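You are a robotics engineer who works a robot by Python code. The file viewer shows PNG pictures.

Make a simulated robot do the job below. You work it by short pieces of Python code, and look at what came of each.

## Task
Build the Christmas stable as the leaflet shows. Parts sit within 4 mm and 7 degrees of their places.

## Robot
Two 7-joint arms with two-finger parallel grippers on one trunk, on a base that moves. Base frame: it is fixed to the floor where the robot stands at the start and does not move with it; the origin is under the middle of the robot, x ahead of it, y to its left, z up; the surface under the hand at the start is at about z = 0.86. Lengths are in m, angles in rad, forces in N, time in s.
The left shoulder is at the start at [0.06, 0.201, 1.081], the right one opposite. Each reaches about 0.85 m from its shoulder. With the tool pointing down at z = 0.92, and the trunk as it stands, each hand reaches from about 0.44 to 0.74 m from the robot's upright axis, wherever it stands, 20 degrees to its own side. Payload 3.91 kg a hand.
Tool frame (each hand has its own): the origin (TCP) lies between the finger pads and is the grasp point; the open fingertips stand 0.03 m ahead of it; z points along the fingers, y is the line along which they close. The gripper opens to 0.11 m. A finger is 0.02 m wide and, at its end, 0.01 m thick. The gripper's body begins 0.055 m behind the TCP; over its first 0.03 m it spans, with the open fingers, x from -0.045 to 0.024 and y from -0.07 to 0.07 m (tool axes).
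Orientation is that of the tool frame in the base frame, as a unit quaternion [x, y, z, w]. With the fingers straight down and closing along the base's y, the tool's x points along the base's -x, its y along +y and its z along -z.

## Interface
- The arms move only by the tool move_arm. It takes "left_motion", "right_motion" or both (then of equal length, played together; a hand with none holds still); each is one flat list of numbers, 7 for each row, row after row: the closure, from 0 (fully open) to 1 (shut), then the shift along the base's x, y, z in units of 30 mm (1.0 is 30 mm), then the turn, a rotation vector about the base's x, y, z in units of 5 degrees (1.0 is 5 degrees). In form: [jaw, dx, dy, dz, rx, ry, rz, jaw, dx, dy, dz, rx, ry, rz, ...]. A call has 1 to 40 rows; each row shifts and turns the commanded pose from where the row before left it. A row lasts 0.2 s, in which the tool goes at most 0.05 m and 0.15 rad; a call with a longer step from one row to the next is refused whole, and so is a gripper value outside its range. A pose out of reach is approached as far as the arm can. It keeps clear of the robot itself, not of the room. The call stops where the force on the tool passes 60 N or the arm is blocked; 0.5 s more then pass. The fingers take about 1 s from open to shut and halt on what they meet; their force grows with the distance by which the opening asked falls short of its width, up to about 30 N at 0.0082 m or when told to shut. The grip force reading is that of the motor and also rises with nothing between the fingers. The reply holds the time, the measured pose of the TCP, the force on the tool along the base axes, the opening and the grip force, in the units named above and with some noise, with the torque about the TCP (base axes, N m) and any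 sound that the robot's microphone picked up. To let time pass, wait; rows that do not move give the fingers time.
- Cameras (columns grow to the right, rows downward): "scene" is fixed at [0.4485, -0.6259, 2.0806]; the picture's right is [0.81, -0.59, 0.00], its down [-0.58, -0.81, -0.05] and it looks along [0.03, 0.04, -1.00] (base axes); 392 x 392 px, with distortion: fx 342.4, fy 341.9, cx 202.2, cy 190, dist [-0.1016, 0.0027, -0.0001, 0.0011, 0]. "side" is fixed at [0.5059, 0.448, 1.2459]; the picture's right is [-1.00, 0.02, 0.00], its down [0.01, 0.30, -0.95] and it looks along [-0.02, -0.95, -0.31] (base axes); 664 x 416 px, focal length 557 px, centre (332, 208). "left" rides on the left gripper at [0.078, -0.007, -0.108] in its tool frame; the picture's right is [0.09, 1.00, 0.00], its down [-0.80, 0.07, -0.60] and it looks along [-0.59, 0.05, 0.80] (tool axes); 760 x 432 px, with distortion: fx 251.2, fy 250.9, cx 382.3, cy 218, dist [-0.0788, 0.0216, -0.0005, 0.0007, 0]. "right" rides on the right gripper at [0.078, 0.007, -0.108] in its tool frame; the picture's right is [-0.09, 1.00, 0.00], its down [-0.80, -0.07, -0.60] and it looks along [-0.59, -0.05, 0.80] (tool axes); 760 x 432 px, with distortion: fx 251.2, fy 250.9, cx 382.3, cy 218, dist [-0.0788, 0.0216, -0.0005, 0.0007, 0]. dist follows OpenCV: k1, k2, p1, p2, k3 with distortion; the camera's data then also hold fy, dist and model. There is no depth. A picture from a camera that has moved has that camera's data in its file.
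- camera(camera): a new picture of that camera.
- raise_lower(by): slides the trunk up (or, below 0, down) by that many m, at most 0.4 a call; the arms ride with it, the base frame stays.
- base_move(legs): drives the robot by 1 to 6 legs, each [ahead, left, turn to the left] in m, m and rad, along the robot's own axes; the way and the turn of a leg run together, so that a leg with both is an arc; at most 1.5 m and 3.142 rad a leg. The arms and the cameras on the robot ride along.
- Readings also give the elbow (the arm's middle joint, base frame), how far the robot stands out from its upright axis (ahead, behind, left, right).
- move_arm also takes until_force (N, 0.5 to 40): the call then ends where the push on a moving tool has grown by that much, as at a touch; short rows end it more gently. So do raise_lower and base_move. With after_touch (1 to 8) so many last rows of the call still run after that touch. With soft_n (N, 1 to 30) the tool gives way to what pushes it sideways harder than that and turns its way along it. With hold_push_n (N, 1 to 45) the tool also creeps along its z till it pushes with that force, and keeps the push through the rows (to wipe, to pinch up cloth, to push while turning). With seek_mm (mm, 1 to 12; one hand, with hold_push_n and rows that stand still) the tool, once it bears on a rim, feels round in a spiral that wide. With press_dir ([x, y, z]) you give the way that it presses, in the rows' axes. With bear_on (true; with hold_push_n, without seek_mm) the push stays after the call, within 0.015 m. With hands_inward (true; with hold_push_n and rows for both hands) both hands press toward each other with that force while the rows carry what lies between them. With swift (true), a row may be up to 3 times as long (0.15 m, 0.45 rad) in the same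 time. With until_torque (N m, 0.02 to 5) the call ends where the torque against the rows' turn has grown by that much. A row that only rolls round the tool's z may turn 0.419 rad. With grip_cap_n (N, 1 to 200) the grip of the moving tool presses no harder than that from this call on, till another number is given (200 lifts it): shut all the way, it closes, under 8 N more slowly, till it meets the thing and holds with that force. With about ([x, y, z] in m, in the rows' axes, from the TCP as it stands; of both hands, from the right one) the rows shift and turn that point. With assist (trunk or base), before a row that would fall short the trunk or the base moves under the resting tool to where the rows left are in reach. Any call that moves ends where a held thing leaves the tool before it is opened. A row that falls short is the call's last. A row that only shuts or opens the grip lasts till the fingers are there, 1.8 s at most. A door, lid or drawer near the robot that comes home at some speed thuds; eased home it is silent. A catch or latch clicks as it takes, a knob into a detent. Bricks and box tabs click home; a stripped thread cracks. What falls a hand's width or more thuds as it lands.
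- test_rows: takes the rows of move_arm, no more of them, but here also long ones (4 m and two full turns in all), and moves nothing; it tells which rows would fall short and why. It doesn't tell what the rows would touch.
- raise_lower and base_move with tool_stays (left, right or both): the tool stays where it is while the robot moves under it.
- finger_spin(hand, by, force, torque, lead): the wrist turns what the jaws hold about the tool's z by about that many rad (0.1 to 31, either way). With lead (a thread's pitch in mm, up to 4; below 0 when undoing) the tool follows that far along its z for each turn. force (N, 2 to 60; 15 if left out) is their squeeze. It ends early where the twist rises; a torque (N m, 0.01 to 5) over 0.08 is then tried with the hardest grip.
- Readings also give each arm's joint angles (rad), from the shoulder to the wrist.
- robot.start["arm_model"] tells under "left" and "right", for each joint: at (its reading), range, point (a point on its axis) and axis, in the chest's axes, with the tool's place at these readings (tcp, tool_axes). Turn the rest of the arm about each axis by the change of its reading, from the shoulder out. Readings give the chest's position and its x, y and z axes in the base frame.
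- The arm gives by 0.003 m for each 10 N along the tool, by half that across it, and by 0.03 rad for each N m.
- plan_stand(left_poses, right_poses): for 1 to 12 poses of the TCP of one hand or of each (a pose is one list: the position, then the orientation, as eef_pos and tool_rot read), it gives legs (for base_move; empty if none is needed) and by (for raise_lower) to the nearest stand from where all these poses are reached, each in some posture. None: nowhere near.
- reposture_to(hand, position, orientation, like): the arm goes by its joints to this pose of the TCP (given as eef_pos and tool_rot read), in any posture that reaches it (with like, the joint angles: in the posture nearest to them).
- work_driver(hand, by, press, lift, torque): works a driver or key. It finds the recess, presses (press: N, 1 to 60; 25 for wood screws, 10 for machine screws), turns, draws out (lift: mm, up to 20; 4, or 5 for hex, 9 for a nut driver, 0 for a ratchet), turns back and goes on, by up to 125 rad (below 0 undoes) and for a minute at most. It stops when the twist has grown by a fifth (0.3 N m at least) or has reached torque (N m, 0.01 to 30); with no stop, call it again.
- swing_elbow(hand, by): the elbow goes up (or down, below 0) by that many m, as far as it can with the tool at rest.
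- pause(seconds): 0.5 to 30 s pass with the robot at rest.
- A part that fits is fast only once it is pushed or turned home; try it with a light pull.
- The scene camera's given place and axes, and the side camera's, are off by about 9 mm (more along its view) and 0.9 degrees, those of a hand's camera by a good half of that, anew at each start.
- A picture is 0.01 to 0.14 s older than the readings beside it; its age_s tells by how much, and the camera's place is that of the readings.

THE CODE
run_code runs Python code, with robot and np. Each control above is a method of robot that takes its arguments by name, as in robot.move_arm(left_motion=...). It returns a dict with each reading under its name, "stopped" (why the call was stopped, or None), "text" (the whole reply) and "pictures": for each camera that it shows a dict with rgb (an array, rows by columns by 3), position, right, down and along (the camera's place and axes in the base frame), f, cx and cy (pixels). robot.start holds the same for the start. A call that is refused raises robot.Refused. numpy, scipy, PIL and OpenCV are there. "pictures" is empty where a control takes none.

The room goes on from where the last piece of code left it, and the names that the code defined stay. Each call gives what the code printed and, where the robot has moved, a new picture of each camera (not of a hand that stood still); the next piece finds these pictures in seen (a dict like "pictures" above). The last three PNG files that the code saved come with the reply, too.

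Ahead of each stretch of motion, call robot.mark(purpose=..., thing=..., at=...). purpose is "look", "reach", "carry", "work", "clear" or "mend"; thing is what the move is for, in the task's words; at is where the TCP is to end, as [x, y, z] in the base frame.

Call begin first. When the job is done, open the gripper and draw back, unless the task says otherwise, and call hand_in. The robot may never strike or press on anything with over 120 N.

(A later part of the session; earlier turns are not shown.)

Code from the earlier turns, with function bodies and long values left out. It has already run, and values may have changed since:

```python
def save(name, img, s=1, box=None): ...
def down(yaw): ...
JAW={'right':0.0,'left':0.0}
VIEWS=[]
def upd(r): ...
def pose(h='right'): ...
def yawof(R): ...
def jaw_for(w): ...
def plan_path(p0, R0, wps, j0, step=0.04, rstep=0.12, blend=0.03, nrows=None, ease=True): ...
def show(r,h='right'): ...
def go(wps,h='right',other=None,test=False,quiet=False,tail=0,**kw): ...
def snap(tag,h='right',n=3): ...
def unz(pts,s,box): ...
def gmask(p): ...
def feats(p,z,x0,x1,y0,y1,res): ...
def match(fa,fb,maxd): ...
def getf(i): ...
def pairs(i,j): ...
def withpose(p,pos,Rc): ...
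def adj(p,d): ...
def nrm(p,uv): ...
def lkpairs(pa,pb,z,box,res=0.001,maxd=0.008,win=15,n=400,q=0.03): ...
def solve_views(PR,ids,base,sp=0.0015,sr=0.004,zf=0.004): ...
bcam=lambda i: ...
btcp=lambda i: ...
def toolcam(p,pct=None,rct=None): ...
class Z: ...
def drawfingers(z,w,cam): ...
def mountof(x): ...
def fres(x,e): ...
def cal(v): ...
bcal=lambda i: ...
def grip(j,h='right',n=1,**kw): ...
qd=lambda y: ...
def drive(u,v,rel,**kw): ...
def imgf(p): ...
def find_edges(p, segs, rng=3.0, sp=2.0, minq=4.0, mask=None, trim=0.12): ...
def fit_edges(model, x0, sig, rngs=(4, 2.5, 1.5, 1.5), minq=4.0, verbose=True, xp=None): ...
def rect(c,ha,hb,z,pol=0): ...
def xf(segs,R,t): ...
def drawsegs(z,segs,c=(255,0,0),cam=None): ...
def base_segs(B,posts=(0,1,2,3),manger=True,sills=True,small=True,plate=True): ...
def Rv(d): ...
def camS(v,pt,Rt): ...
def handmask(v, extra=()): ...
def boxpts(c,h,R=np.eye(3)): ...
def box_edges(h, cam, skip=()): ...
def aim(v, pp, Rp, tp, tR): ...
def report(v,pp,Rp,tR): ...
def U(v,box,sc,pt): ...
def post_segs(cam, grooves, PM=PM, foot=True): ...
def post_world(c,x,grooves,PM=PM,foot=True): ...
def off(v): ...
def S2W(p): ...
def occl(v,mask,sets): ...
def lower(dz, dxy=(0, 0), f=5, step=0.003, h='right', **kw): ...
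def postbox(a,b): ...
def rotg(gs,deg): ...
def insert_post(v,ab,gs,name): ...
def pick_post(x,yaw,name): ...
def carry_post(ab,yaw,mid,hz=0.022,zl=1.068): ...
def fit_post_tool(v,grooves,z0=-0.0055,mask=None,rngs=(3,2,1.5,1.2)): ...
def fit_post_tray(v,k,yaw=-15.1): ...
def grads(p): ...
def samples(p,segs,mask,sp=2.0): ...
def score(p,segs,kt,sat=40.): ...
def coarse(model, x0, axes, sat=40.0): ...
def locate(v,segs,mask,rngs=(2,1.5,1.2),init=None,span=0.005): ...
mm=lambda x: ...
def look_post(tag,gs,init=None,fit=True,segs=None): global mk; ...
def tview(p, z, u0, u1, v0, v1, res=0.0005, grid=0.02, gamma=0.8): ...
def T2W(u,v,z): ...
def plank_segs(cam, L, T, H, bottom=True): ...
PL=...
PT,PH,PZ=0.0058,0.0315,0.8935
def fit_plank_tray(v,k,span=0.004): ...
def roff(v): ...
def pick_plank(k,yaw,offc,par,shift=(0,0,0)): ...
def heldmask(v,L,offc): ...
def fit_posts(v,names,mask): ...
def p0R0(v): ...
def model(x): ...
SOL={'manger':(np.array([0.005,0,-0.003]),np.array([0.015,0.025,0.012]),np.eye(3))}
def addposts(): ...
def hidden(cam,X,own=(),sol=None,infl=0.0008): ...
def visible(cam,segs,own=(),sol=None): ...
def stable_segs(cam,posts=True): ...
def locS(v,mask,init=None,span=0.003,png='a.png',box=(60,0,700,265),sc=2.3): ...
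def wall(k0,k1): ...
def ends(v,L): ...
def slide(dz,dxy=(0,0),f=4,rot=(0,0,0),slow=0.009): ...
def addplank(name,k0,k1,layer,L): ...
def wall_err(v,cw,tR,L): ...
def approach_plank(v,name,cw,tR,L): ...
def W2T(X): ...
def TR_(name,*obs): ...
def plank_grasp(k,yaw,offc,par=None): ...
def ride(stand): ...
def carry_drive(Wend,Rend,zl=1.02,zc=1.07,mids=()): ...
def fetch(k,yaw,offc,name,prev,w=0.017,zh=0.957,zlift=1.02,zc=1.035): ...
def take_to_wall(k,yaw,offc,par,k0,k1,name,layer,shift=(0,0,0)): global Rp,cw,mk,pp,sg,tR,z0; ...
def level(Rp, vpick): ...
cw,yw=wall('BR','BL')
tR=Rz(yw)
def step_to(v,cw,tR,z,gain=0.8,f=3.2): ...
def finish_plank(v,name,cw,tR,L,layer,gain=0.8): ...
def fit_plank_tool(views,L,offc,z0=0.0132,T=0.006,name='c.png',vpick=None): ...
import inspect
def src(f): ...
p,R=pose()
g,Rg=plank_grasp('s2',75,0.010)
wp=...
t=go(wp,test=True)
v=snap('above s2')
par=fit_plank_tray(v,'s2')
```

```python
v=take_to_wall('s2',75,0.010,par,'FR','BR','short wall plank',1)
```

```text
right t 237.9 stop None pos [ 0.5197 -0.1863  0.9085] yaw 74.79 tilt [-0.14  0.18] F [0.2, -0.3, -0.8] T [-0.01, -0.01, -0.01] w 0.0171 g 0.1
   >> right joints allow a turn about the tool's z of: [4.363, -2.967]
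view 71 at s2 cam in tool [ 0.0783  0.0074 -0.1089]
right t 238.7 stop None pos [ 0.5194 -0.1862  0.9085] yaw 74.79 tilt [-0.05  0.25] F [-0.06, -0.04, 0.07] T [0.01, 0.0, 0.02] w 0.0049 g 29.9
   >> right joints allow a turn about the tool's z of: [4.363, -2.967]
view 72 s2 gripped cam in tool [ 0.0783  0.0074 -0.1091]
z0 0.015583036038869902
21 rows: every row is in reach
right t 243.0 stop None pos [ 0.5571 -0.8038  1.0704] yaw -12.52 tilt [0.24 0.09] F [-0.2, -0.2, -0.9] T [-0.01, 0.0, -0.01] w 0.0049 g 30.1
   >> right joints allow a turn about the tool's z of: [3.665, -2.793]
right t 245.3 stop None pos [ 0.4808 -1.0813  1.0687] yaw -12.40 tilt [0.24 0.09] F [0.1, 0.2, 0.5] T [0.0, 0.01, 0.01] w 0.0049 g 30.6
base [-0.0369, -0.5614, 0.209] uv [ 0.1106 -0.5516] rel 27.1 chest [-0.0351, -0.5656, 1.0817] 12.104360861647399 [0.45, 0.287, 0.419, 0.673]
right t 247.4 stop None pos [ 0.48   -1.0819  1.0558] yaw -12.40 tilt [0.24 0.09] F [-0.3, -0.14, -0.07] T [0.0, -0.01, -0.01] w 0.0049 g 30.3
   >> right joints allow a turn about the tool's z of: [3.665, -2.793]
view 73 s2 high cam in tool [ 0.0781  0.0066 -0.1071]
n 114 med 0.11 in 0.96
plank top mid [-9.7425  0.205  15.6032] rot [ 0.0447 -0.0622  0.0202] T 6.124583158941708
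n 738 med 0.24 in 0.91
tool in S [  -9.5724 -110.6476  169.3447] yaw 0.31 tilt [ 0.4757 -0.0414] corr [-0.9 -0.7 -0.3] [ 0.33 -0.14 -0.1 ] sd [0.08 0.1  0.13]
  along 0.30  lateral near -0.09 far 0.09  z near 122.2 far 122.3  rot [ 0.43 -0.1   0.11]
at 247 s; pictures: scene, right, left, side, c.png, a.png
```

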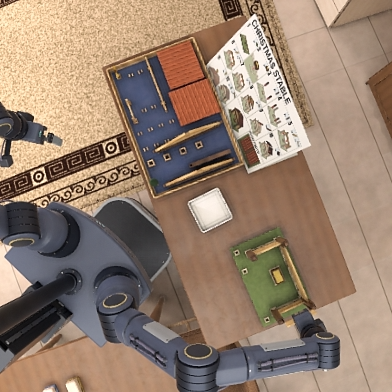

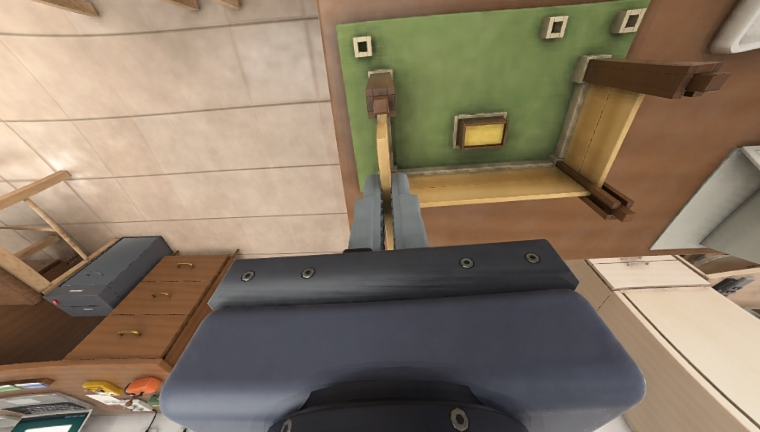

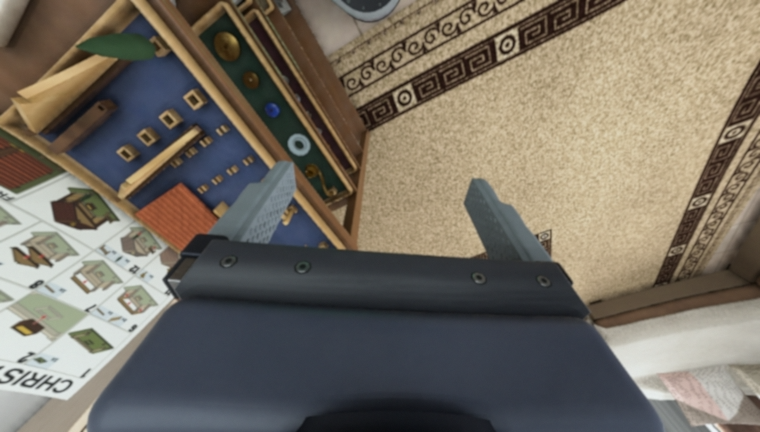

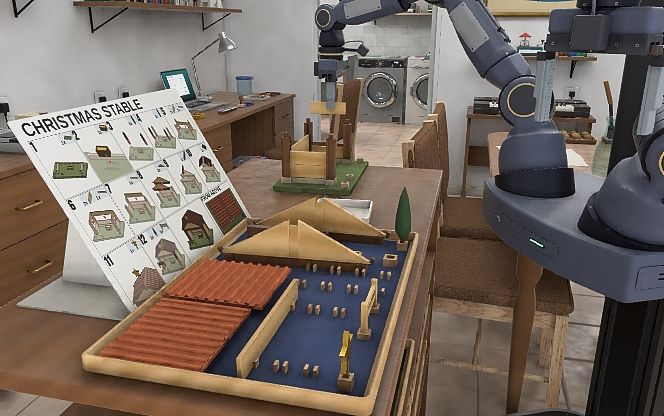

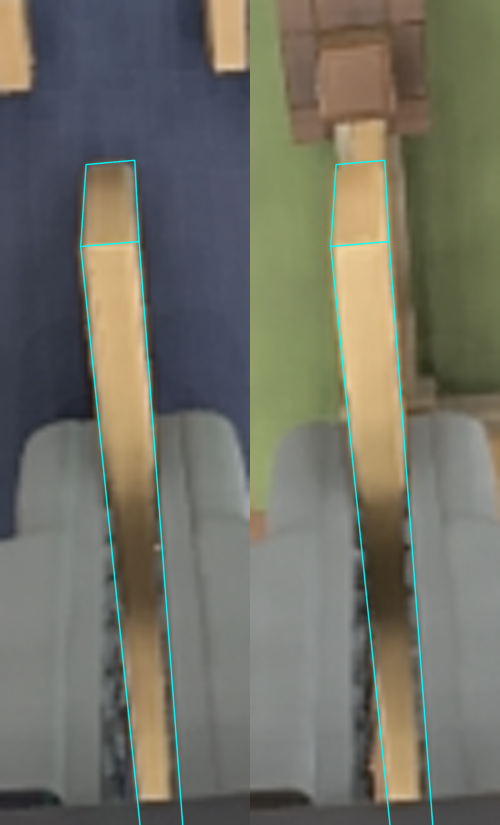

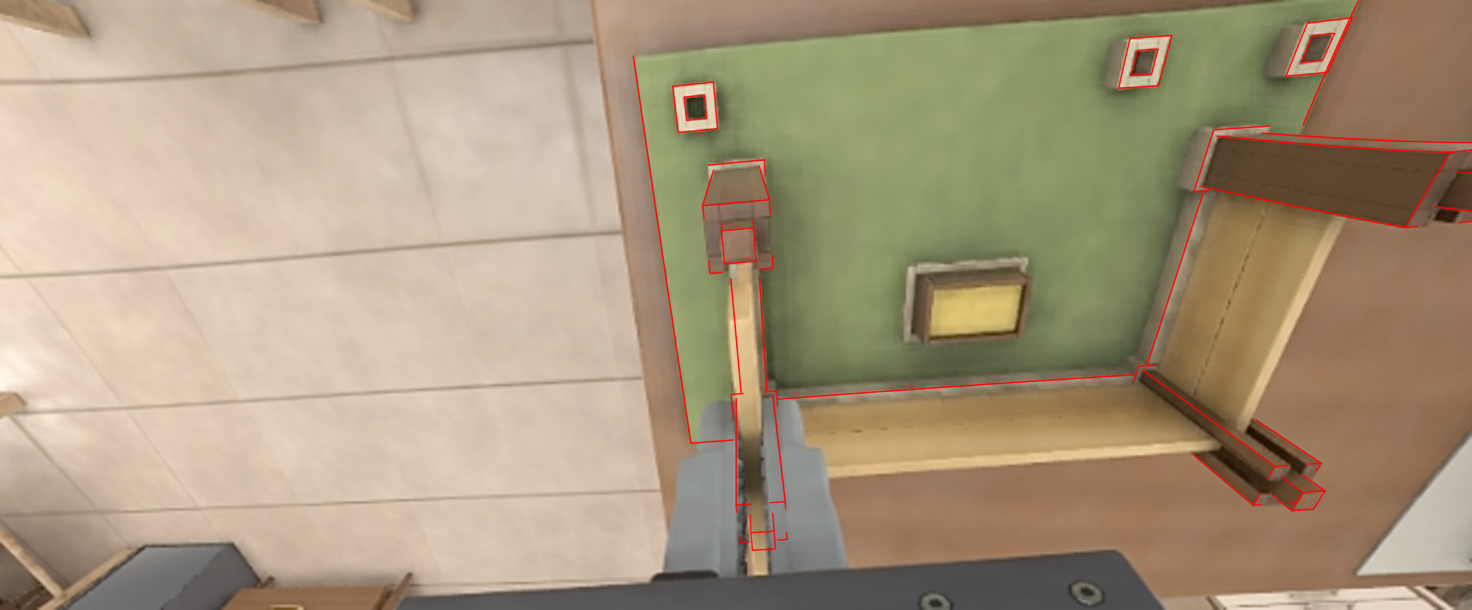

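```python
v,ok=approach_plank(v,'s2',cw,tR,0.098); print(ok)
if ok: v=finish_plank(v,'s2',cw,tR,0.098,1)
```

```text
right t 248.5 stop None pos [ 0.4789 -1.0813  1.0448] yaw -12.86 tilt [-0.47 -0.06] F [-0.2, 0.3, 0.1] T [-0.01, -0.01, -0.01] w 0.0049 g 29.8
   >> right joints allow a turn about the tool's z of: [3.84, -2.793]
view 74 s2 hover cam in tool [ 0.0767  0.0062 -0.1084]
n 753 med 0.23 in 0.88
tool in S [  -9.6062 -109.3834  159.0734] yaw -0.19 tilt [-0.217  -0.1812] corr [-0.4  0.5 -0.2] [ 0.26 -0.01 -0.1 ] sd [0.07 0.1  0.12]
  along 0.38  lateral near 0.95 far 0.27  z near 111.8 far 112.2  rot [-0.26 -0.24 -0.39]
right t 249.7 stop None pos [ 0.4795 -1.0804  1.0339] yaw -12.40 tilt [-0.17  0.59] F [-0.7, -0.3, -0.6] T [0.03, 0.01, 0.04] w 0.0049 g 30.1
   >> right joints allow a turn about the tool's z of: [3.84, -2.793]
view 75 s2 hover2 cam in tool [ 0.0771  0.0057 -0.1075]
n 729 med 0.22 in 0.86
tool in S [  -9.7421 -110.1231  148.2924] yaw 0.31 tilt [-0.0341  0.3637] corr [-0.8 -1.1  0.3] [ 0.26 -0.11 -0.09] sd [0.07 0.09 0.15]
  along -0.20  lateral near 0.02 far 0.20  z near 101.4 far 100.9  rot [-0.08  0.3   0.11]
True
  along -0.20  lateral near 0.02 far 0.20  z near 101.4 far 100.9  rot [-0.08  0.3   0.11]
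right t 254.0 stop stopped in row 18 (right hand): the force on the tool changed by as much as was asked; the commanded pose now lies on the row's line, as far along as the tool got pos [ 0.4793 -1.0813  0.9652] yaw -12.40 tilt [-0.18  0.48] F [0.0, -0.8, 1.3] T [-0.04, -0.05, -0.01] w 0.0049 g 29.6
   >> right joints allow a turn about the tool's z of: [3.84, -2.793]
   >> stopped in row 18 (right hand): the force on the tool changed by as much as was asked; the commanded pose now lies on the row's line, as far along as the tool got
sank 68.7 mm
view 76 s2 down cam in tool [ 0.077   0.0054 -0.108 ]
n 555 med 0.17 in 0.90
tool in S [  -9.8293 -110.3594   80.1822] yaw 0.31 tilt [-0.1044  0.2237] corr [-0.9 -0.2  0.7] [ 0.23 -0.16 -0.09] sd [0.04 0.03 0.11]
  along -0.18  lateral near -0.28 far -0.10  z near 33.2 far 32.9  rot [-0.15  0.16  0.11]
at 254 s; pictures: scene, right, side, b.png, a.png, c.png
```

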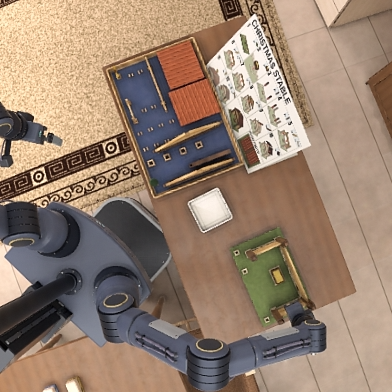

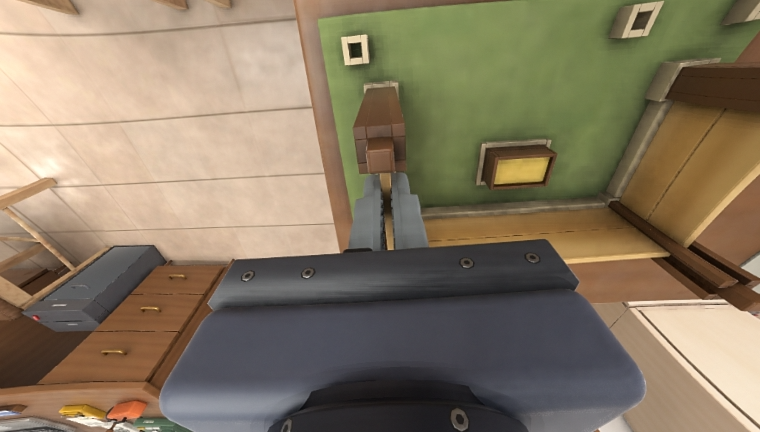

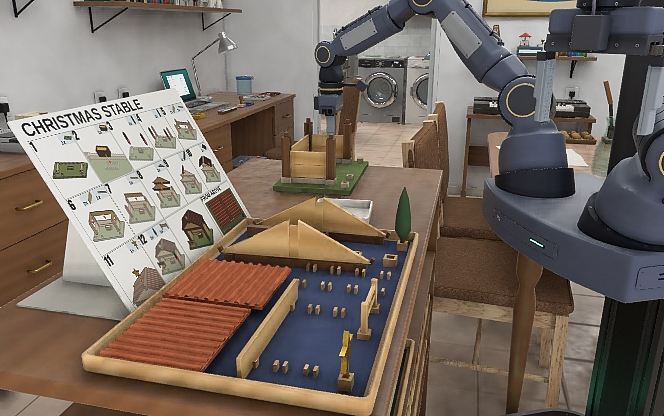

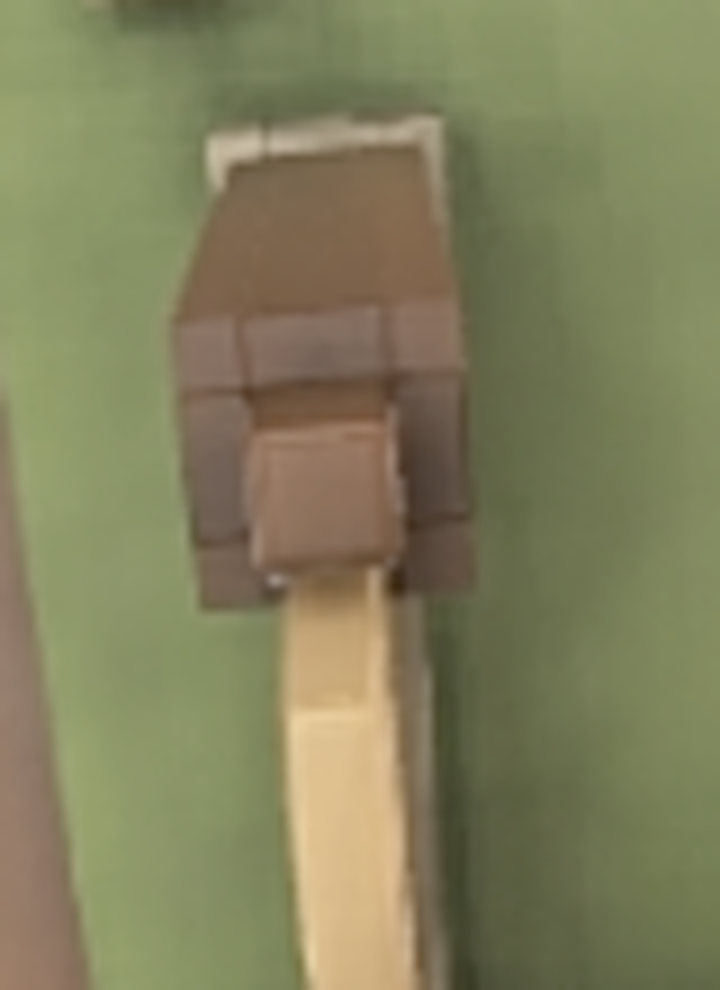

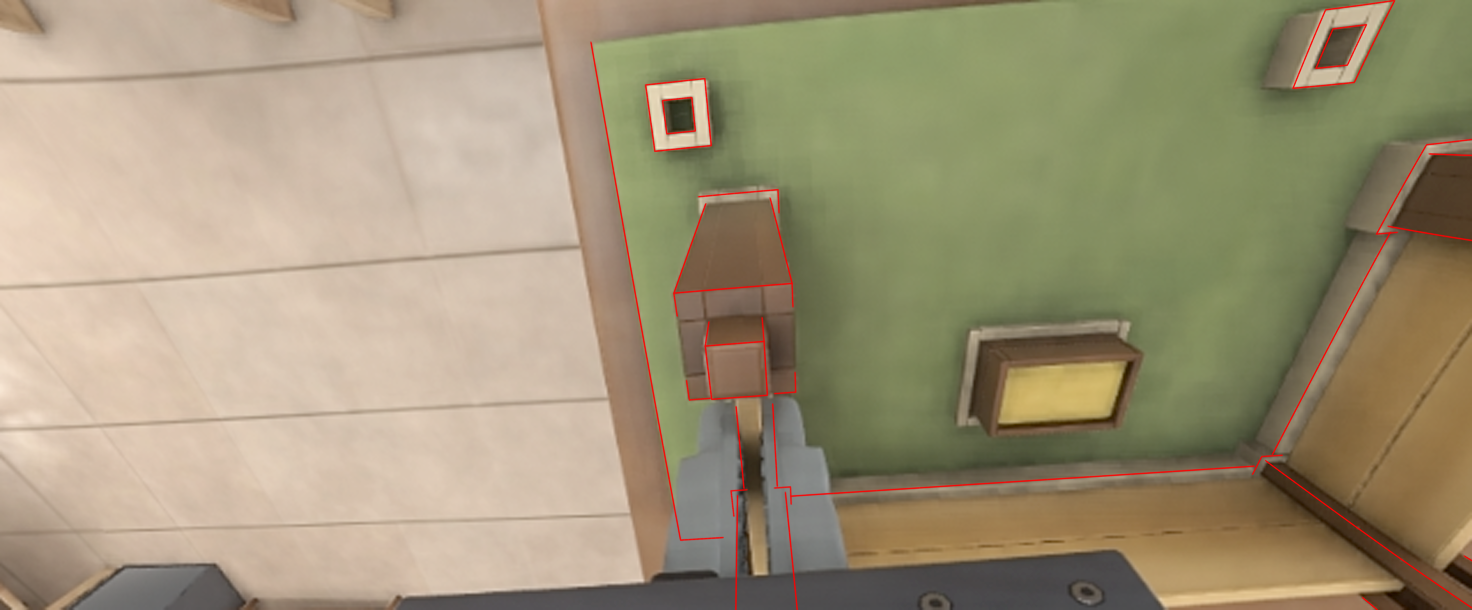

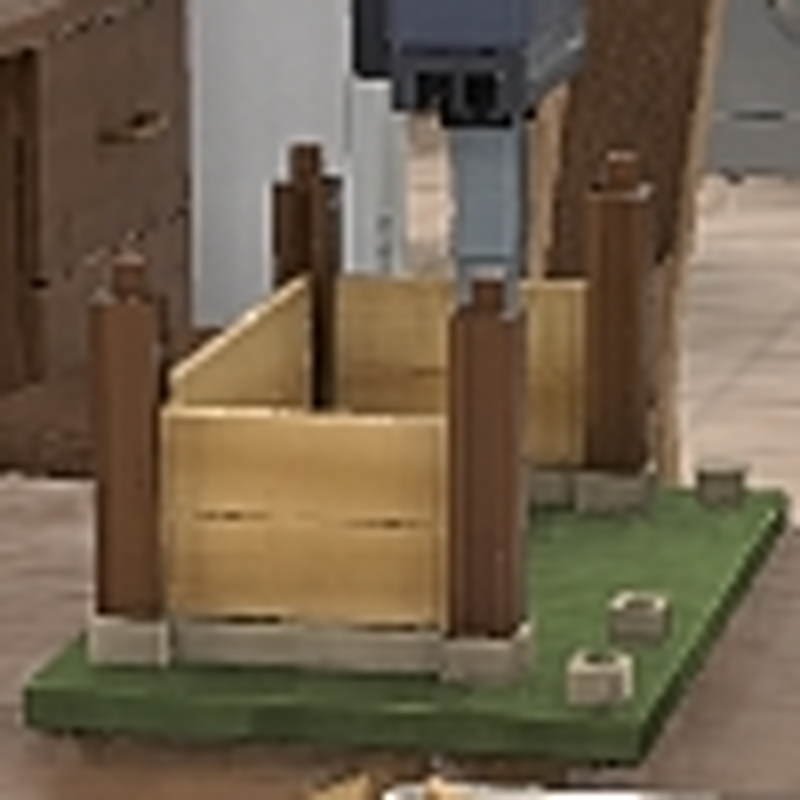

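```python
addplank('wr1','FR','BR',1,0.098)
print(list(SOL))
v,par=fetch('l3',75,0.025,'long wall plank','short wall plank')
```

```text
['manger', 'BL', 'BLt', 'BR', 'BRt', 'FL', 'FLt', 'FR', 'FRt', 'wl0', 'wb0', 'wr0', 'wb1', 'wl1', 'wr1']
right t 255.1 stop None pos [ 0.4789 -1.0815  0.9651] yaw -12.40 tilt [-0.17  0.59] F [-0.1, -0.03, 0.2] T [0.01, 0.06, -0.02] w 0.0168 g 0.0
   >> right joints allow a turn about the tool's z of: [3.84, -2.793]
19 rows: every row is in reach
right t 259.6 stop None pos [ 0.489  -0.4913  1.0353] yaw 74.73 tilt [0. 0.] F [0.0, -0.4, -0.1] T [0.0, -0.01, 0.01] w 0.0168 g 0.1
   >> right joints allow a turn about the tool's z of: [4.363, -2.793]
right t 261.9 stop None pos [ 0.5668 -0.2152  1.036 ] yaw 74.63 tilt [ 0.16 -0.02] F [-0.4, 0.0, -0.9] T [-0.02, 0.01, 0.01] w 0.0168 g 0.2
base [0.0404, -0.286, 0.209] uv [ 0.1135 -0.2656] rel 27.1 chest [0.047, -0.2996, 1.0844] 11.963903909855338 [0.588, 0.287, 0.397, 0.307]
right t 263.9 stop None pos [ 0.566  -0.2083  0.9552] yaw 74.47 tilt [ 0.16 -0.02] F [0.7, 0.0, -0.3] T [-0.01, 0.01, 0.03] w 0.0168 g 0.0
   >> right joints allow a turn about the tool's z of: [4.363, -2.793]
view 77 above l3 cam in tool [ 0.0775  0.0069 -0.1095]
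n 66 med 0.40 in 0.95
l3 [ 0.6008 -0.0304 90.1645  0.8937] [0.0001 0.0001 0.0873 0.0005]
at 264 s; pictures: scene, right, left, side, b.png, a.png
```

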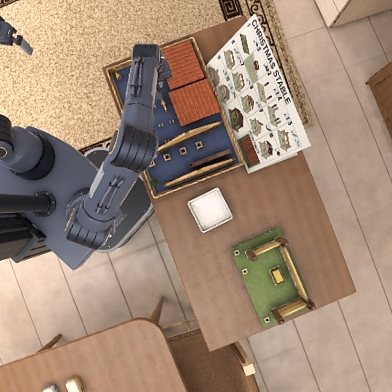

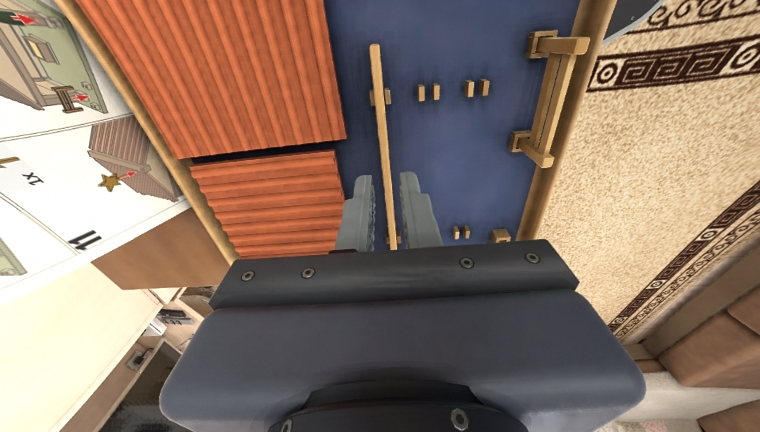

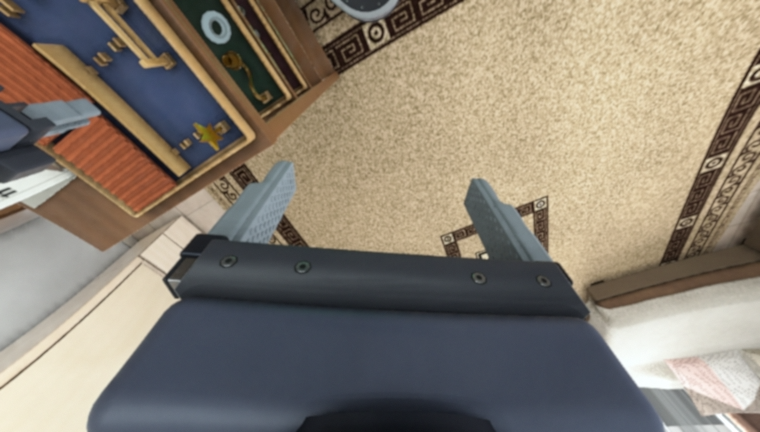

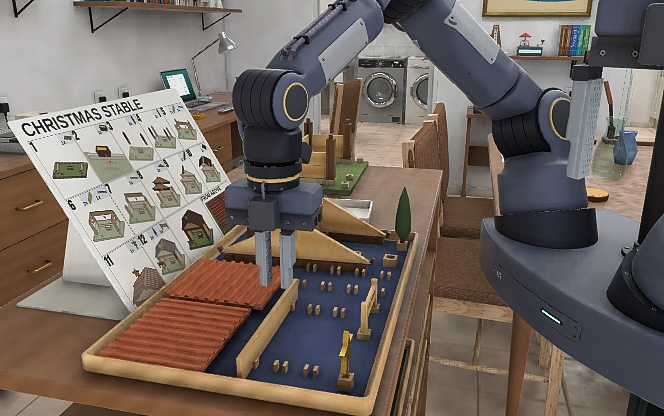

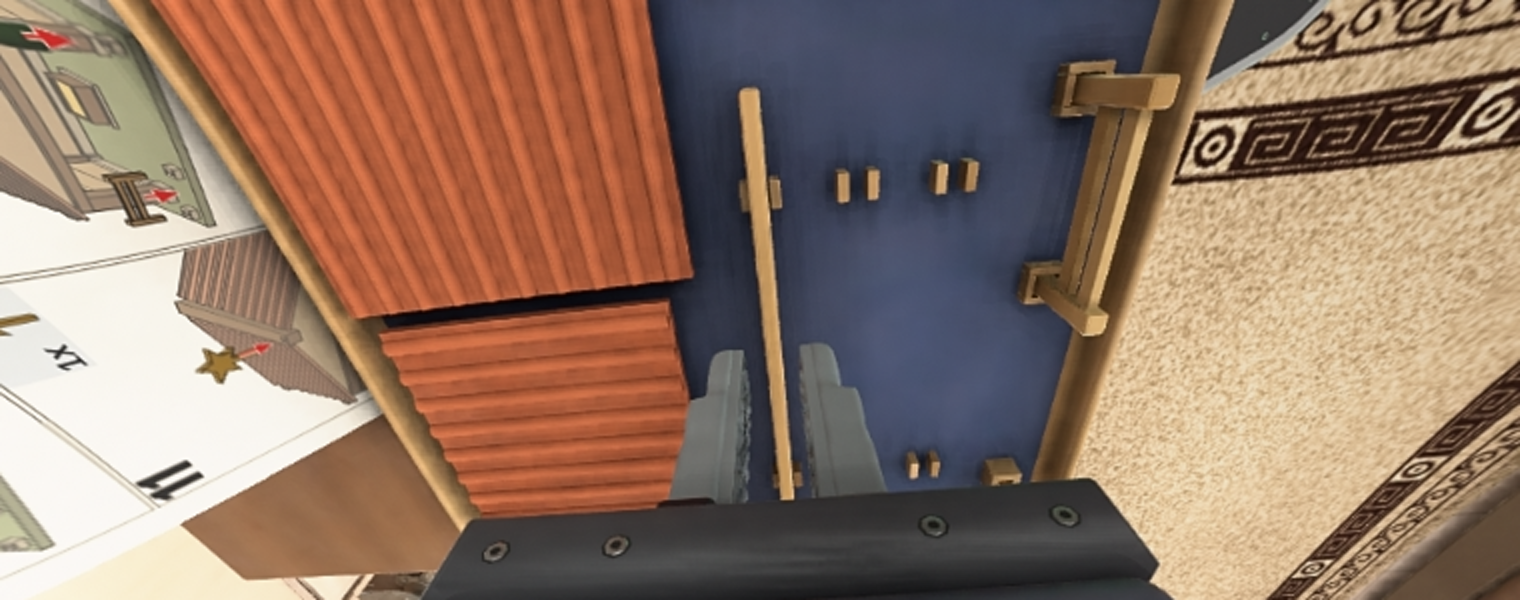

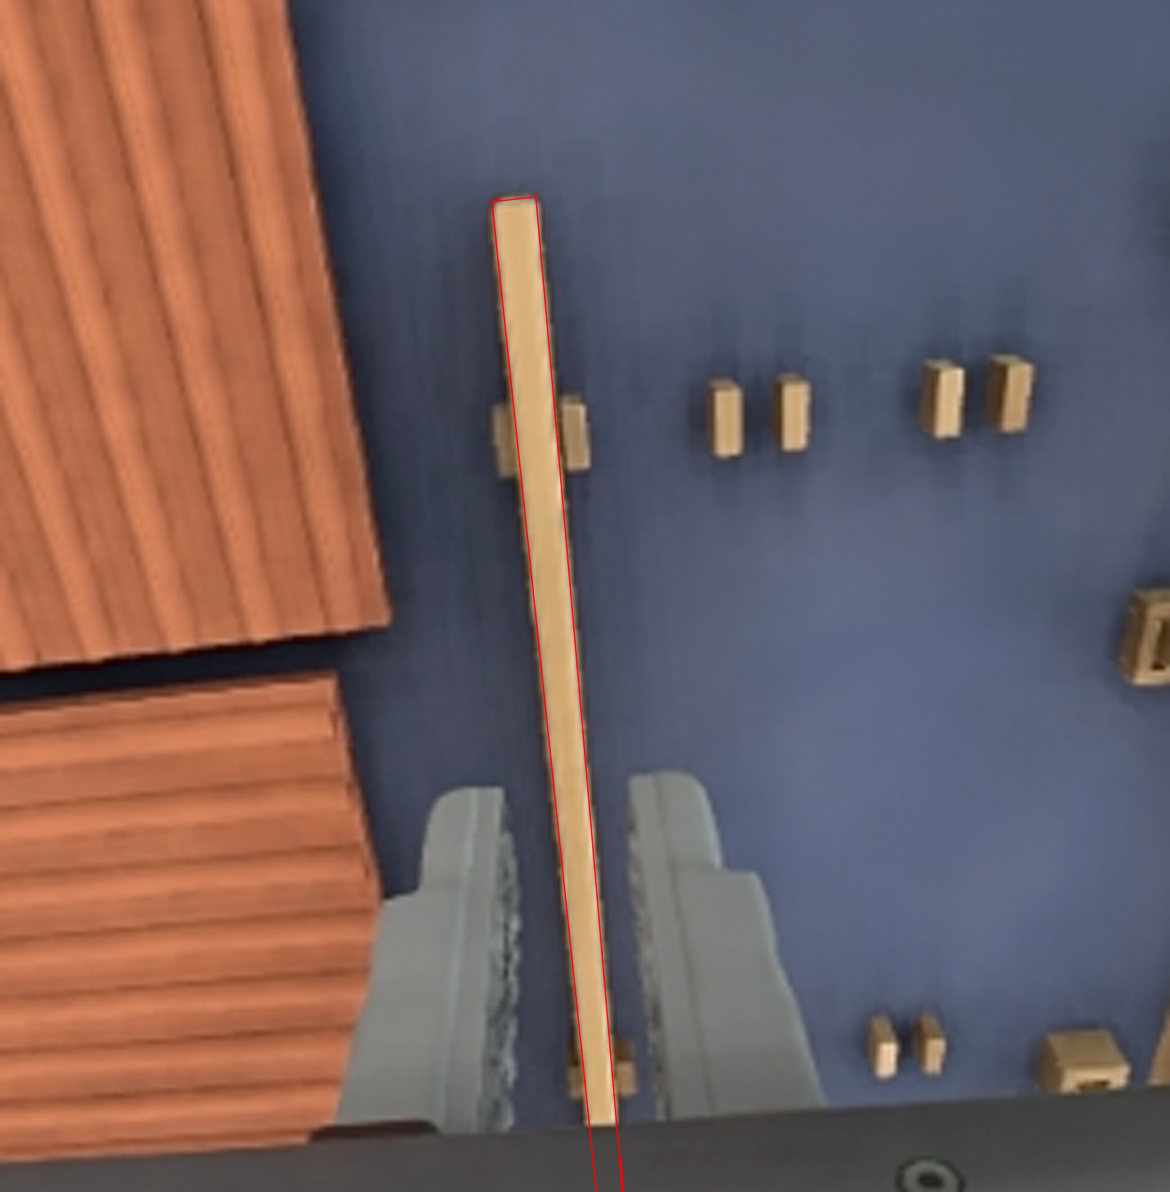

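```python
v=take_to_wall('l3',75,0.025,par,'BR','BL','long wall plank',2)
```

```text
right t 265.5 stop None pos [ 0.5653 -0.2099  0.9091] yaw 75.46 tilt [-0.23  0.11] F [-0.4, -0.4, 0.4] T [-0.02, -0.03, -0.01] w 0.0168 g 0.0
   >> right joints allow a turn about the tool's z of: [4.363, -2.793]
view 78 at l3 cam in tool [ 0.0784  0.0055 -0.1076]
right t 266.3 stop None pos [ 0.565  -0.2102  0.9087] yaw 75.46 tilt [-0.14  0.18] F [-0.33, 0.12, -0.06] T [0.02, 0.03, -0.06] w 0.0051 g 30.1
   >> right joints allow a turn about the tool's z of: [4.363, -2.793]
view 79 l3 gripped cam in tool [ 0.0793  0.0065 -0.1073]
z0 0.014925348560766327
18 rows: every row is in reach
right t 270.8 stop None pos [ 0.6375 -0.7352  1.0685] yaw 77.18 tilt [ 0.23 -0.11] F [0.1, -0.6, -0.1] T [0.0, -0.04, 0.01] w 0.0051 g 30.2
   >> right joints allow a turn about the tool's z of: [5.061, -1.396]
right t 273.1 stop None pos [ 0.5575 -1.0155  1.0662] yaw 76.76 tilt [ 0.16 -0.02] F [-0.1, -0.8, -0.9] T [0.02, 0.0, 0.0] w 0.0051 g 30.1
base [-0.0346, -0.5653, 0.203] uv [ 0.1139 -0.5548] rel 26.7 chest [-0.0323, -0.5649, 1.0815] 11.57735278513204 [0.55, 0.287, 0.419, 0.657]
right t 274.6 stop None pos [ 0.5606 -1.0164  1.0551] yaw 77.34 tilt [ 0.16 -0.02] F [-0.16, 0.21, -0.35] T [-0.01, 0.0, 0.02] w 0.0051 g 29.5
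   >> right joints allow a turn about the tool's z of: [5.061, -1.396]
view 80 l3 high cam in tool [ 0.0779  0.0061 -0.1081]
n 75 med 0.17 in 0.85
plank top mid [-25.9466   0.2181  14.9128] rot [-0.0234 -0.0631  0.1304] T 6.195768100528748
n 410 med 0.20 in 0.97
tool in S [ 56.1165 -27.3073 170.5294] yaw 90.21 tilt [0.2833 0.2159] corr [0.3 0.5 1. ] [0.06 0.24 0.06] sd [0.13 0.09 0.14]
  along -1.27  lateral near -0.66 far -0.67  z near 123.6 far 124.9  rot [ 0.35  0.24 -0.  ]
at 275 s; pictures: scene, right, left, side, c.png, a.png
```

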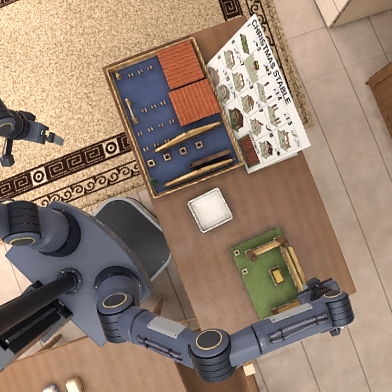

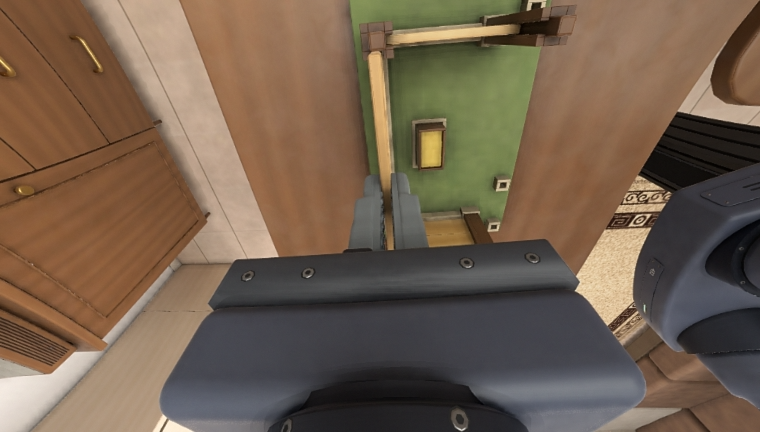

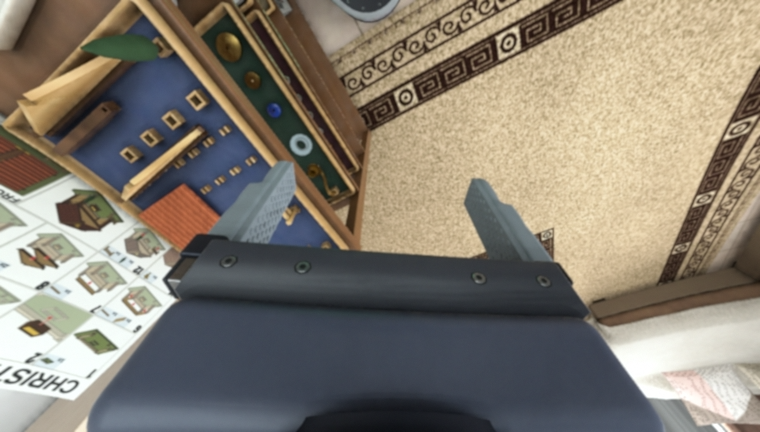

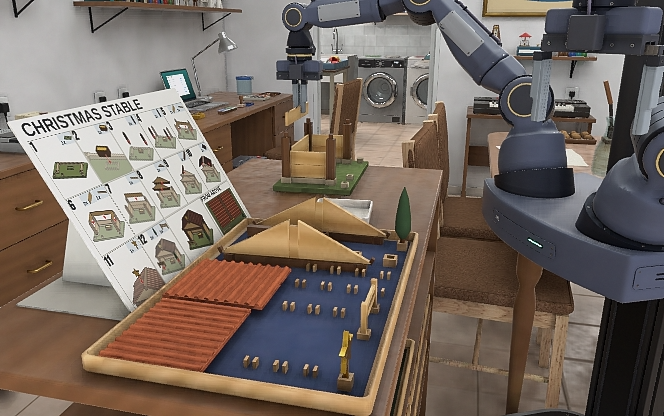

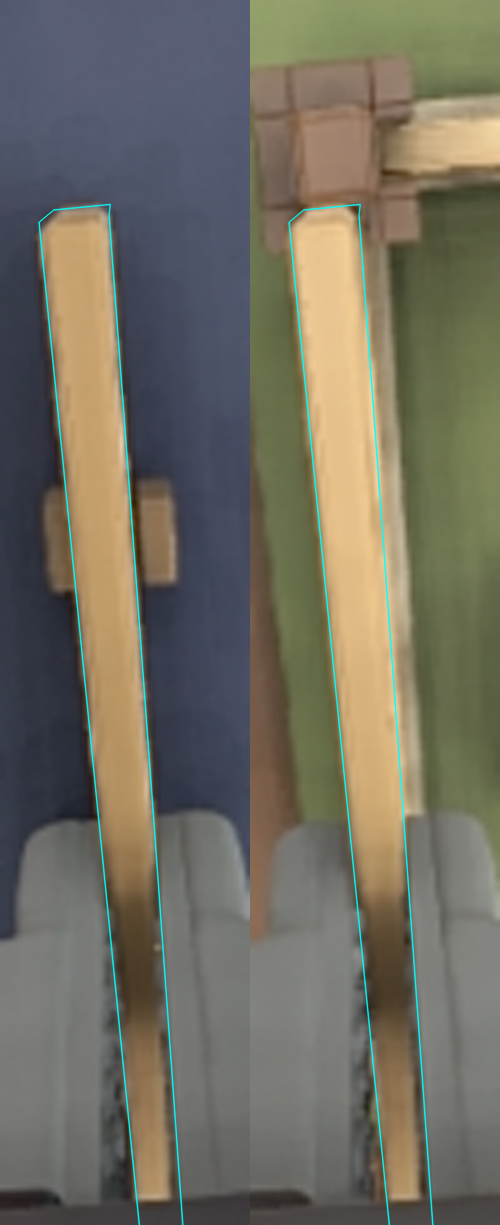

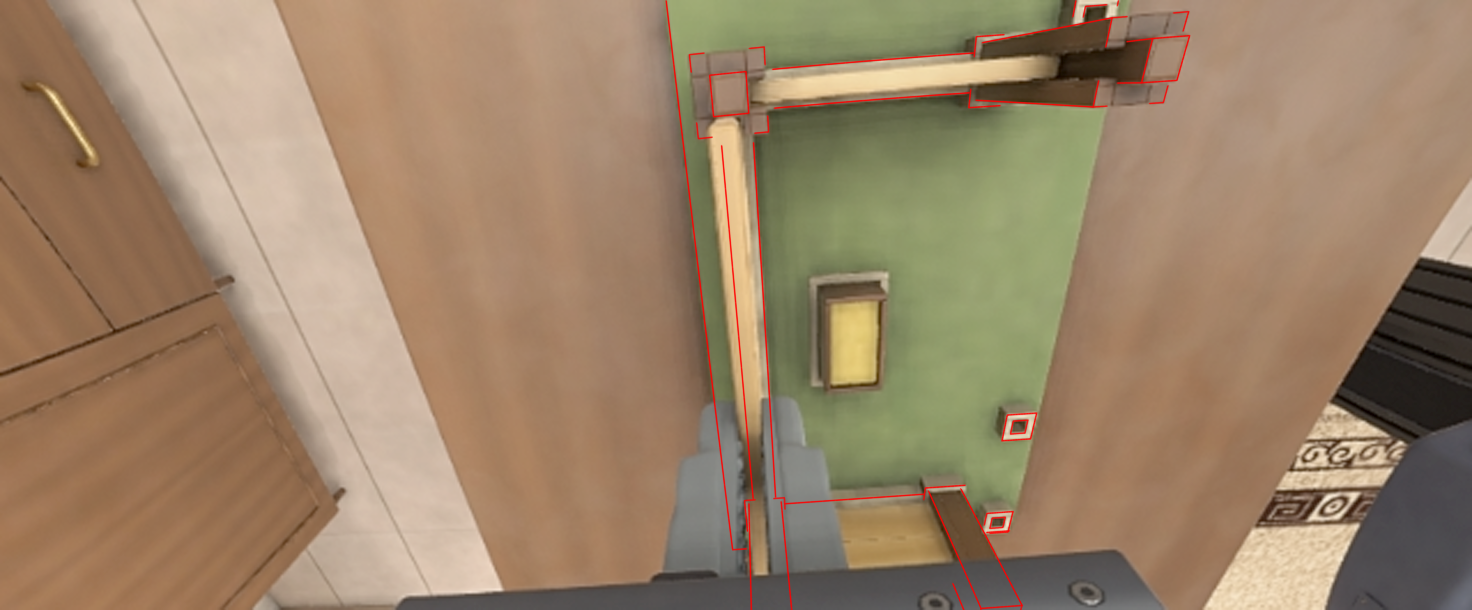

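```python
v,ok=approach_plank(v,'l3',cw,tR,0.208); print(ok)
if ok: v=finish_plank(v,'l3',cw,tR,0.208,2)
```

```text
right t 276.1 stop None pos [ 0.56   -1.0149  1.043 ] yaw 77.34 tilt [-0.13 -0.39] F [-0.2, -0.3, -0.6] T [0.0, -0.01, -0.01] w 0.0051 g 30.1
   >> right joints allow a turn about the tool's z of: [5.061, -1.396]
view 81 l3 hover cam in tool [ 0.078   0.0056 -0.1086]
n 401 med 0.18 in 0.94
tool in S [ 55.5033 -26.475  158.834 ] yaw 90.14 tilt [ 0.1164 -0.1793] corr [0.3 0.  1.2] [ 0.08  0.27 -0.  ] sd [0.13 0.09 0.12]
  along -0.58  lateral near -0.28 far -0.52  z near 112.1 far 112.8  rot [ 0.18 -0.16 -0.07]
right t 277.4 stop None pos [ 0.5615 -1.0157  1.031 ] yaw 77.34 tilt [-0.57 -0.02] F [-0.3, -0.7, 0.2] T [-0.01, -0.03, 0.01] w 0.0051 g 29.7
   >> right joints allow a turn about the tool's z of: [5.061, -1.396]
view 82 l3 hover2 cam in tool [ 0.0769  0.0069 -0.1086]
n 397 med 0.18 in 0.92
tool in S [ 55.6613 -26.1004 146.493 ] yaw 90.17 tilt [-0.3717  0.0722] corr [-0.5  0.3  0.9] [0.13 0.23 0.04] sd [0.11 0.08 0.11]
  along -0.60  lateral near -0.28 far -0.40  z near 100.5 far 99.4  rot [-0.31  0.1  -0.03]
True
  along -0.60  lateral near -0.28 far -0.40  z near 100.5 far 99.4  rot [-0.31  0.1  -0.03]
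right t 280.5 stop stopped in row 12 (right hand): the force on the tool changed by as much as was asked; the commanded pose now lies on the row's line, as far along as the tool got pos [ 0.5615 -1.0135  0.9964] yaw 77.25 tilt [-0.25 -0.05] F [-0.6, 0.0, 1.0] T [0.01, 0.01, -0.01] w 0.0051 g 29.5
   >> right joints allow a turn about the tool's z of: [5.061, -1.396]
   >> stopped in row 12 (right hand): the force on the tool changed by as much as was asked; the commanded pose now lies on the row's line, as far along as the tool got
sank 34.6 mm
view 83 l3 down cam in tool [ 0.0781  0.0085 -0.1085]
n 371 med 0.20 in 0.96
tool in S [ 55.342  -25.9077 111.723 ] yaw 90.09 tilt [-0.0357  0.0834] corr [ 0.4 -1.   0.7] [ 0.14  0.31 -0.  ] sd [0.06 0.05 0.1 ]
  along -0.13  lateral near 0.16 far -0.26  z near 65.2 far 65.3  rot [ 0.03  0.11 -0.12]
at 281 s; pictures: scene, right, side, b.png, a.png, c.png
```

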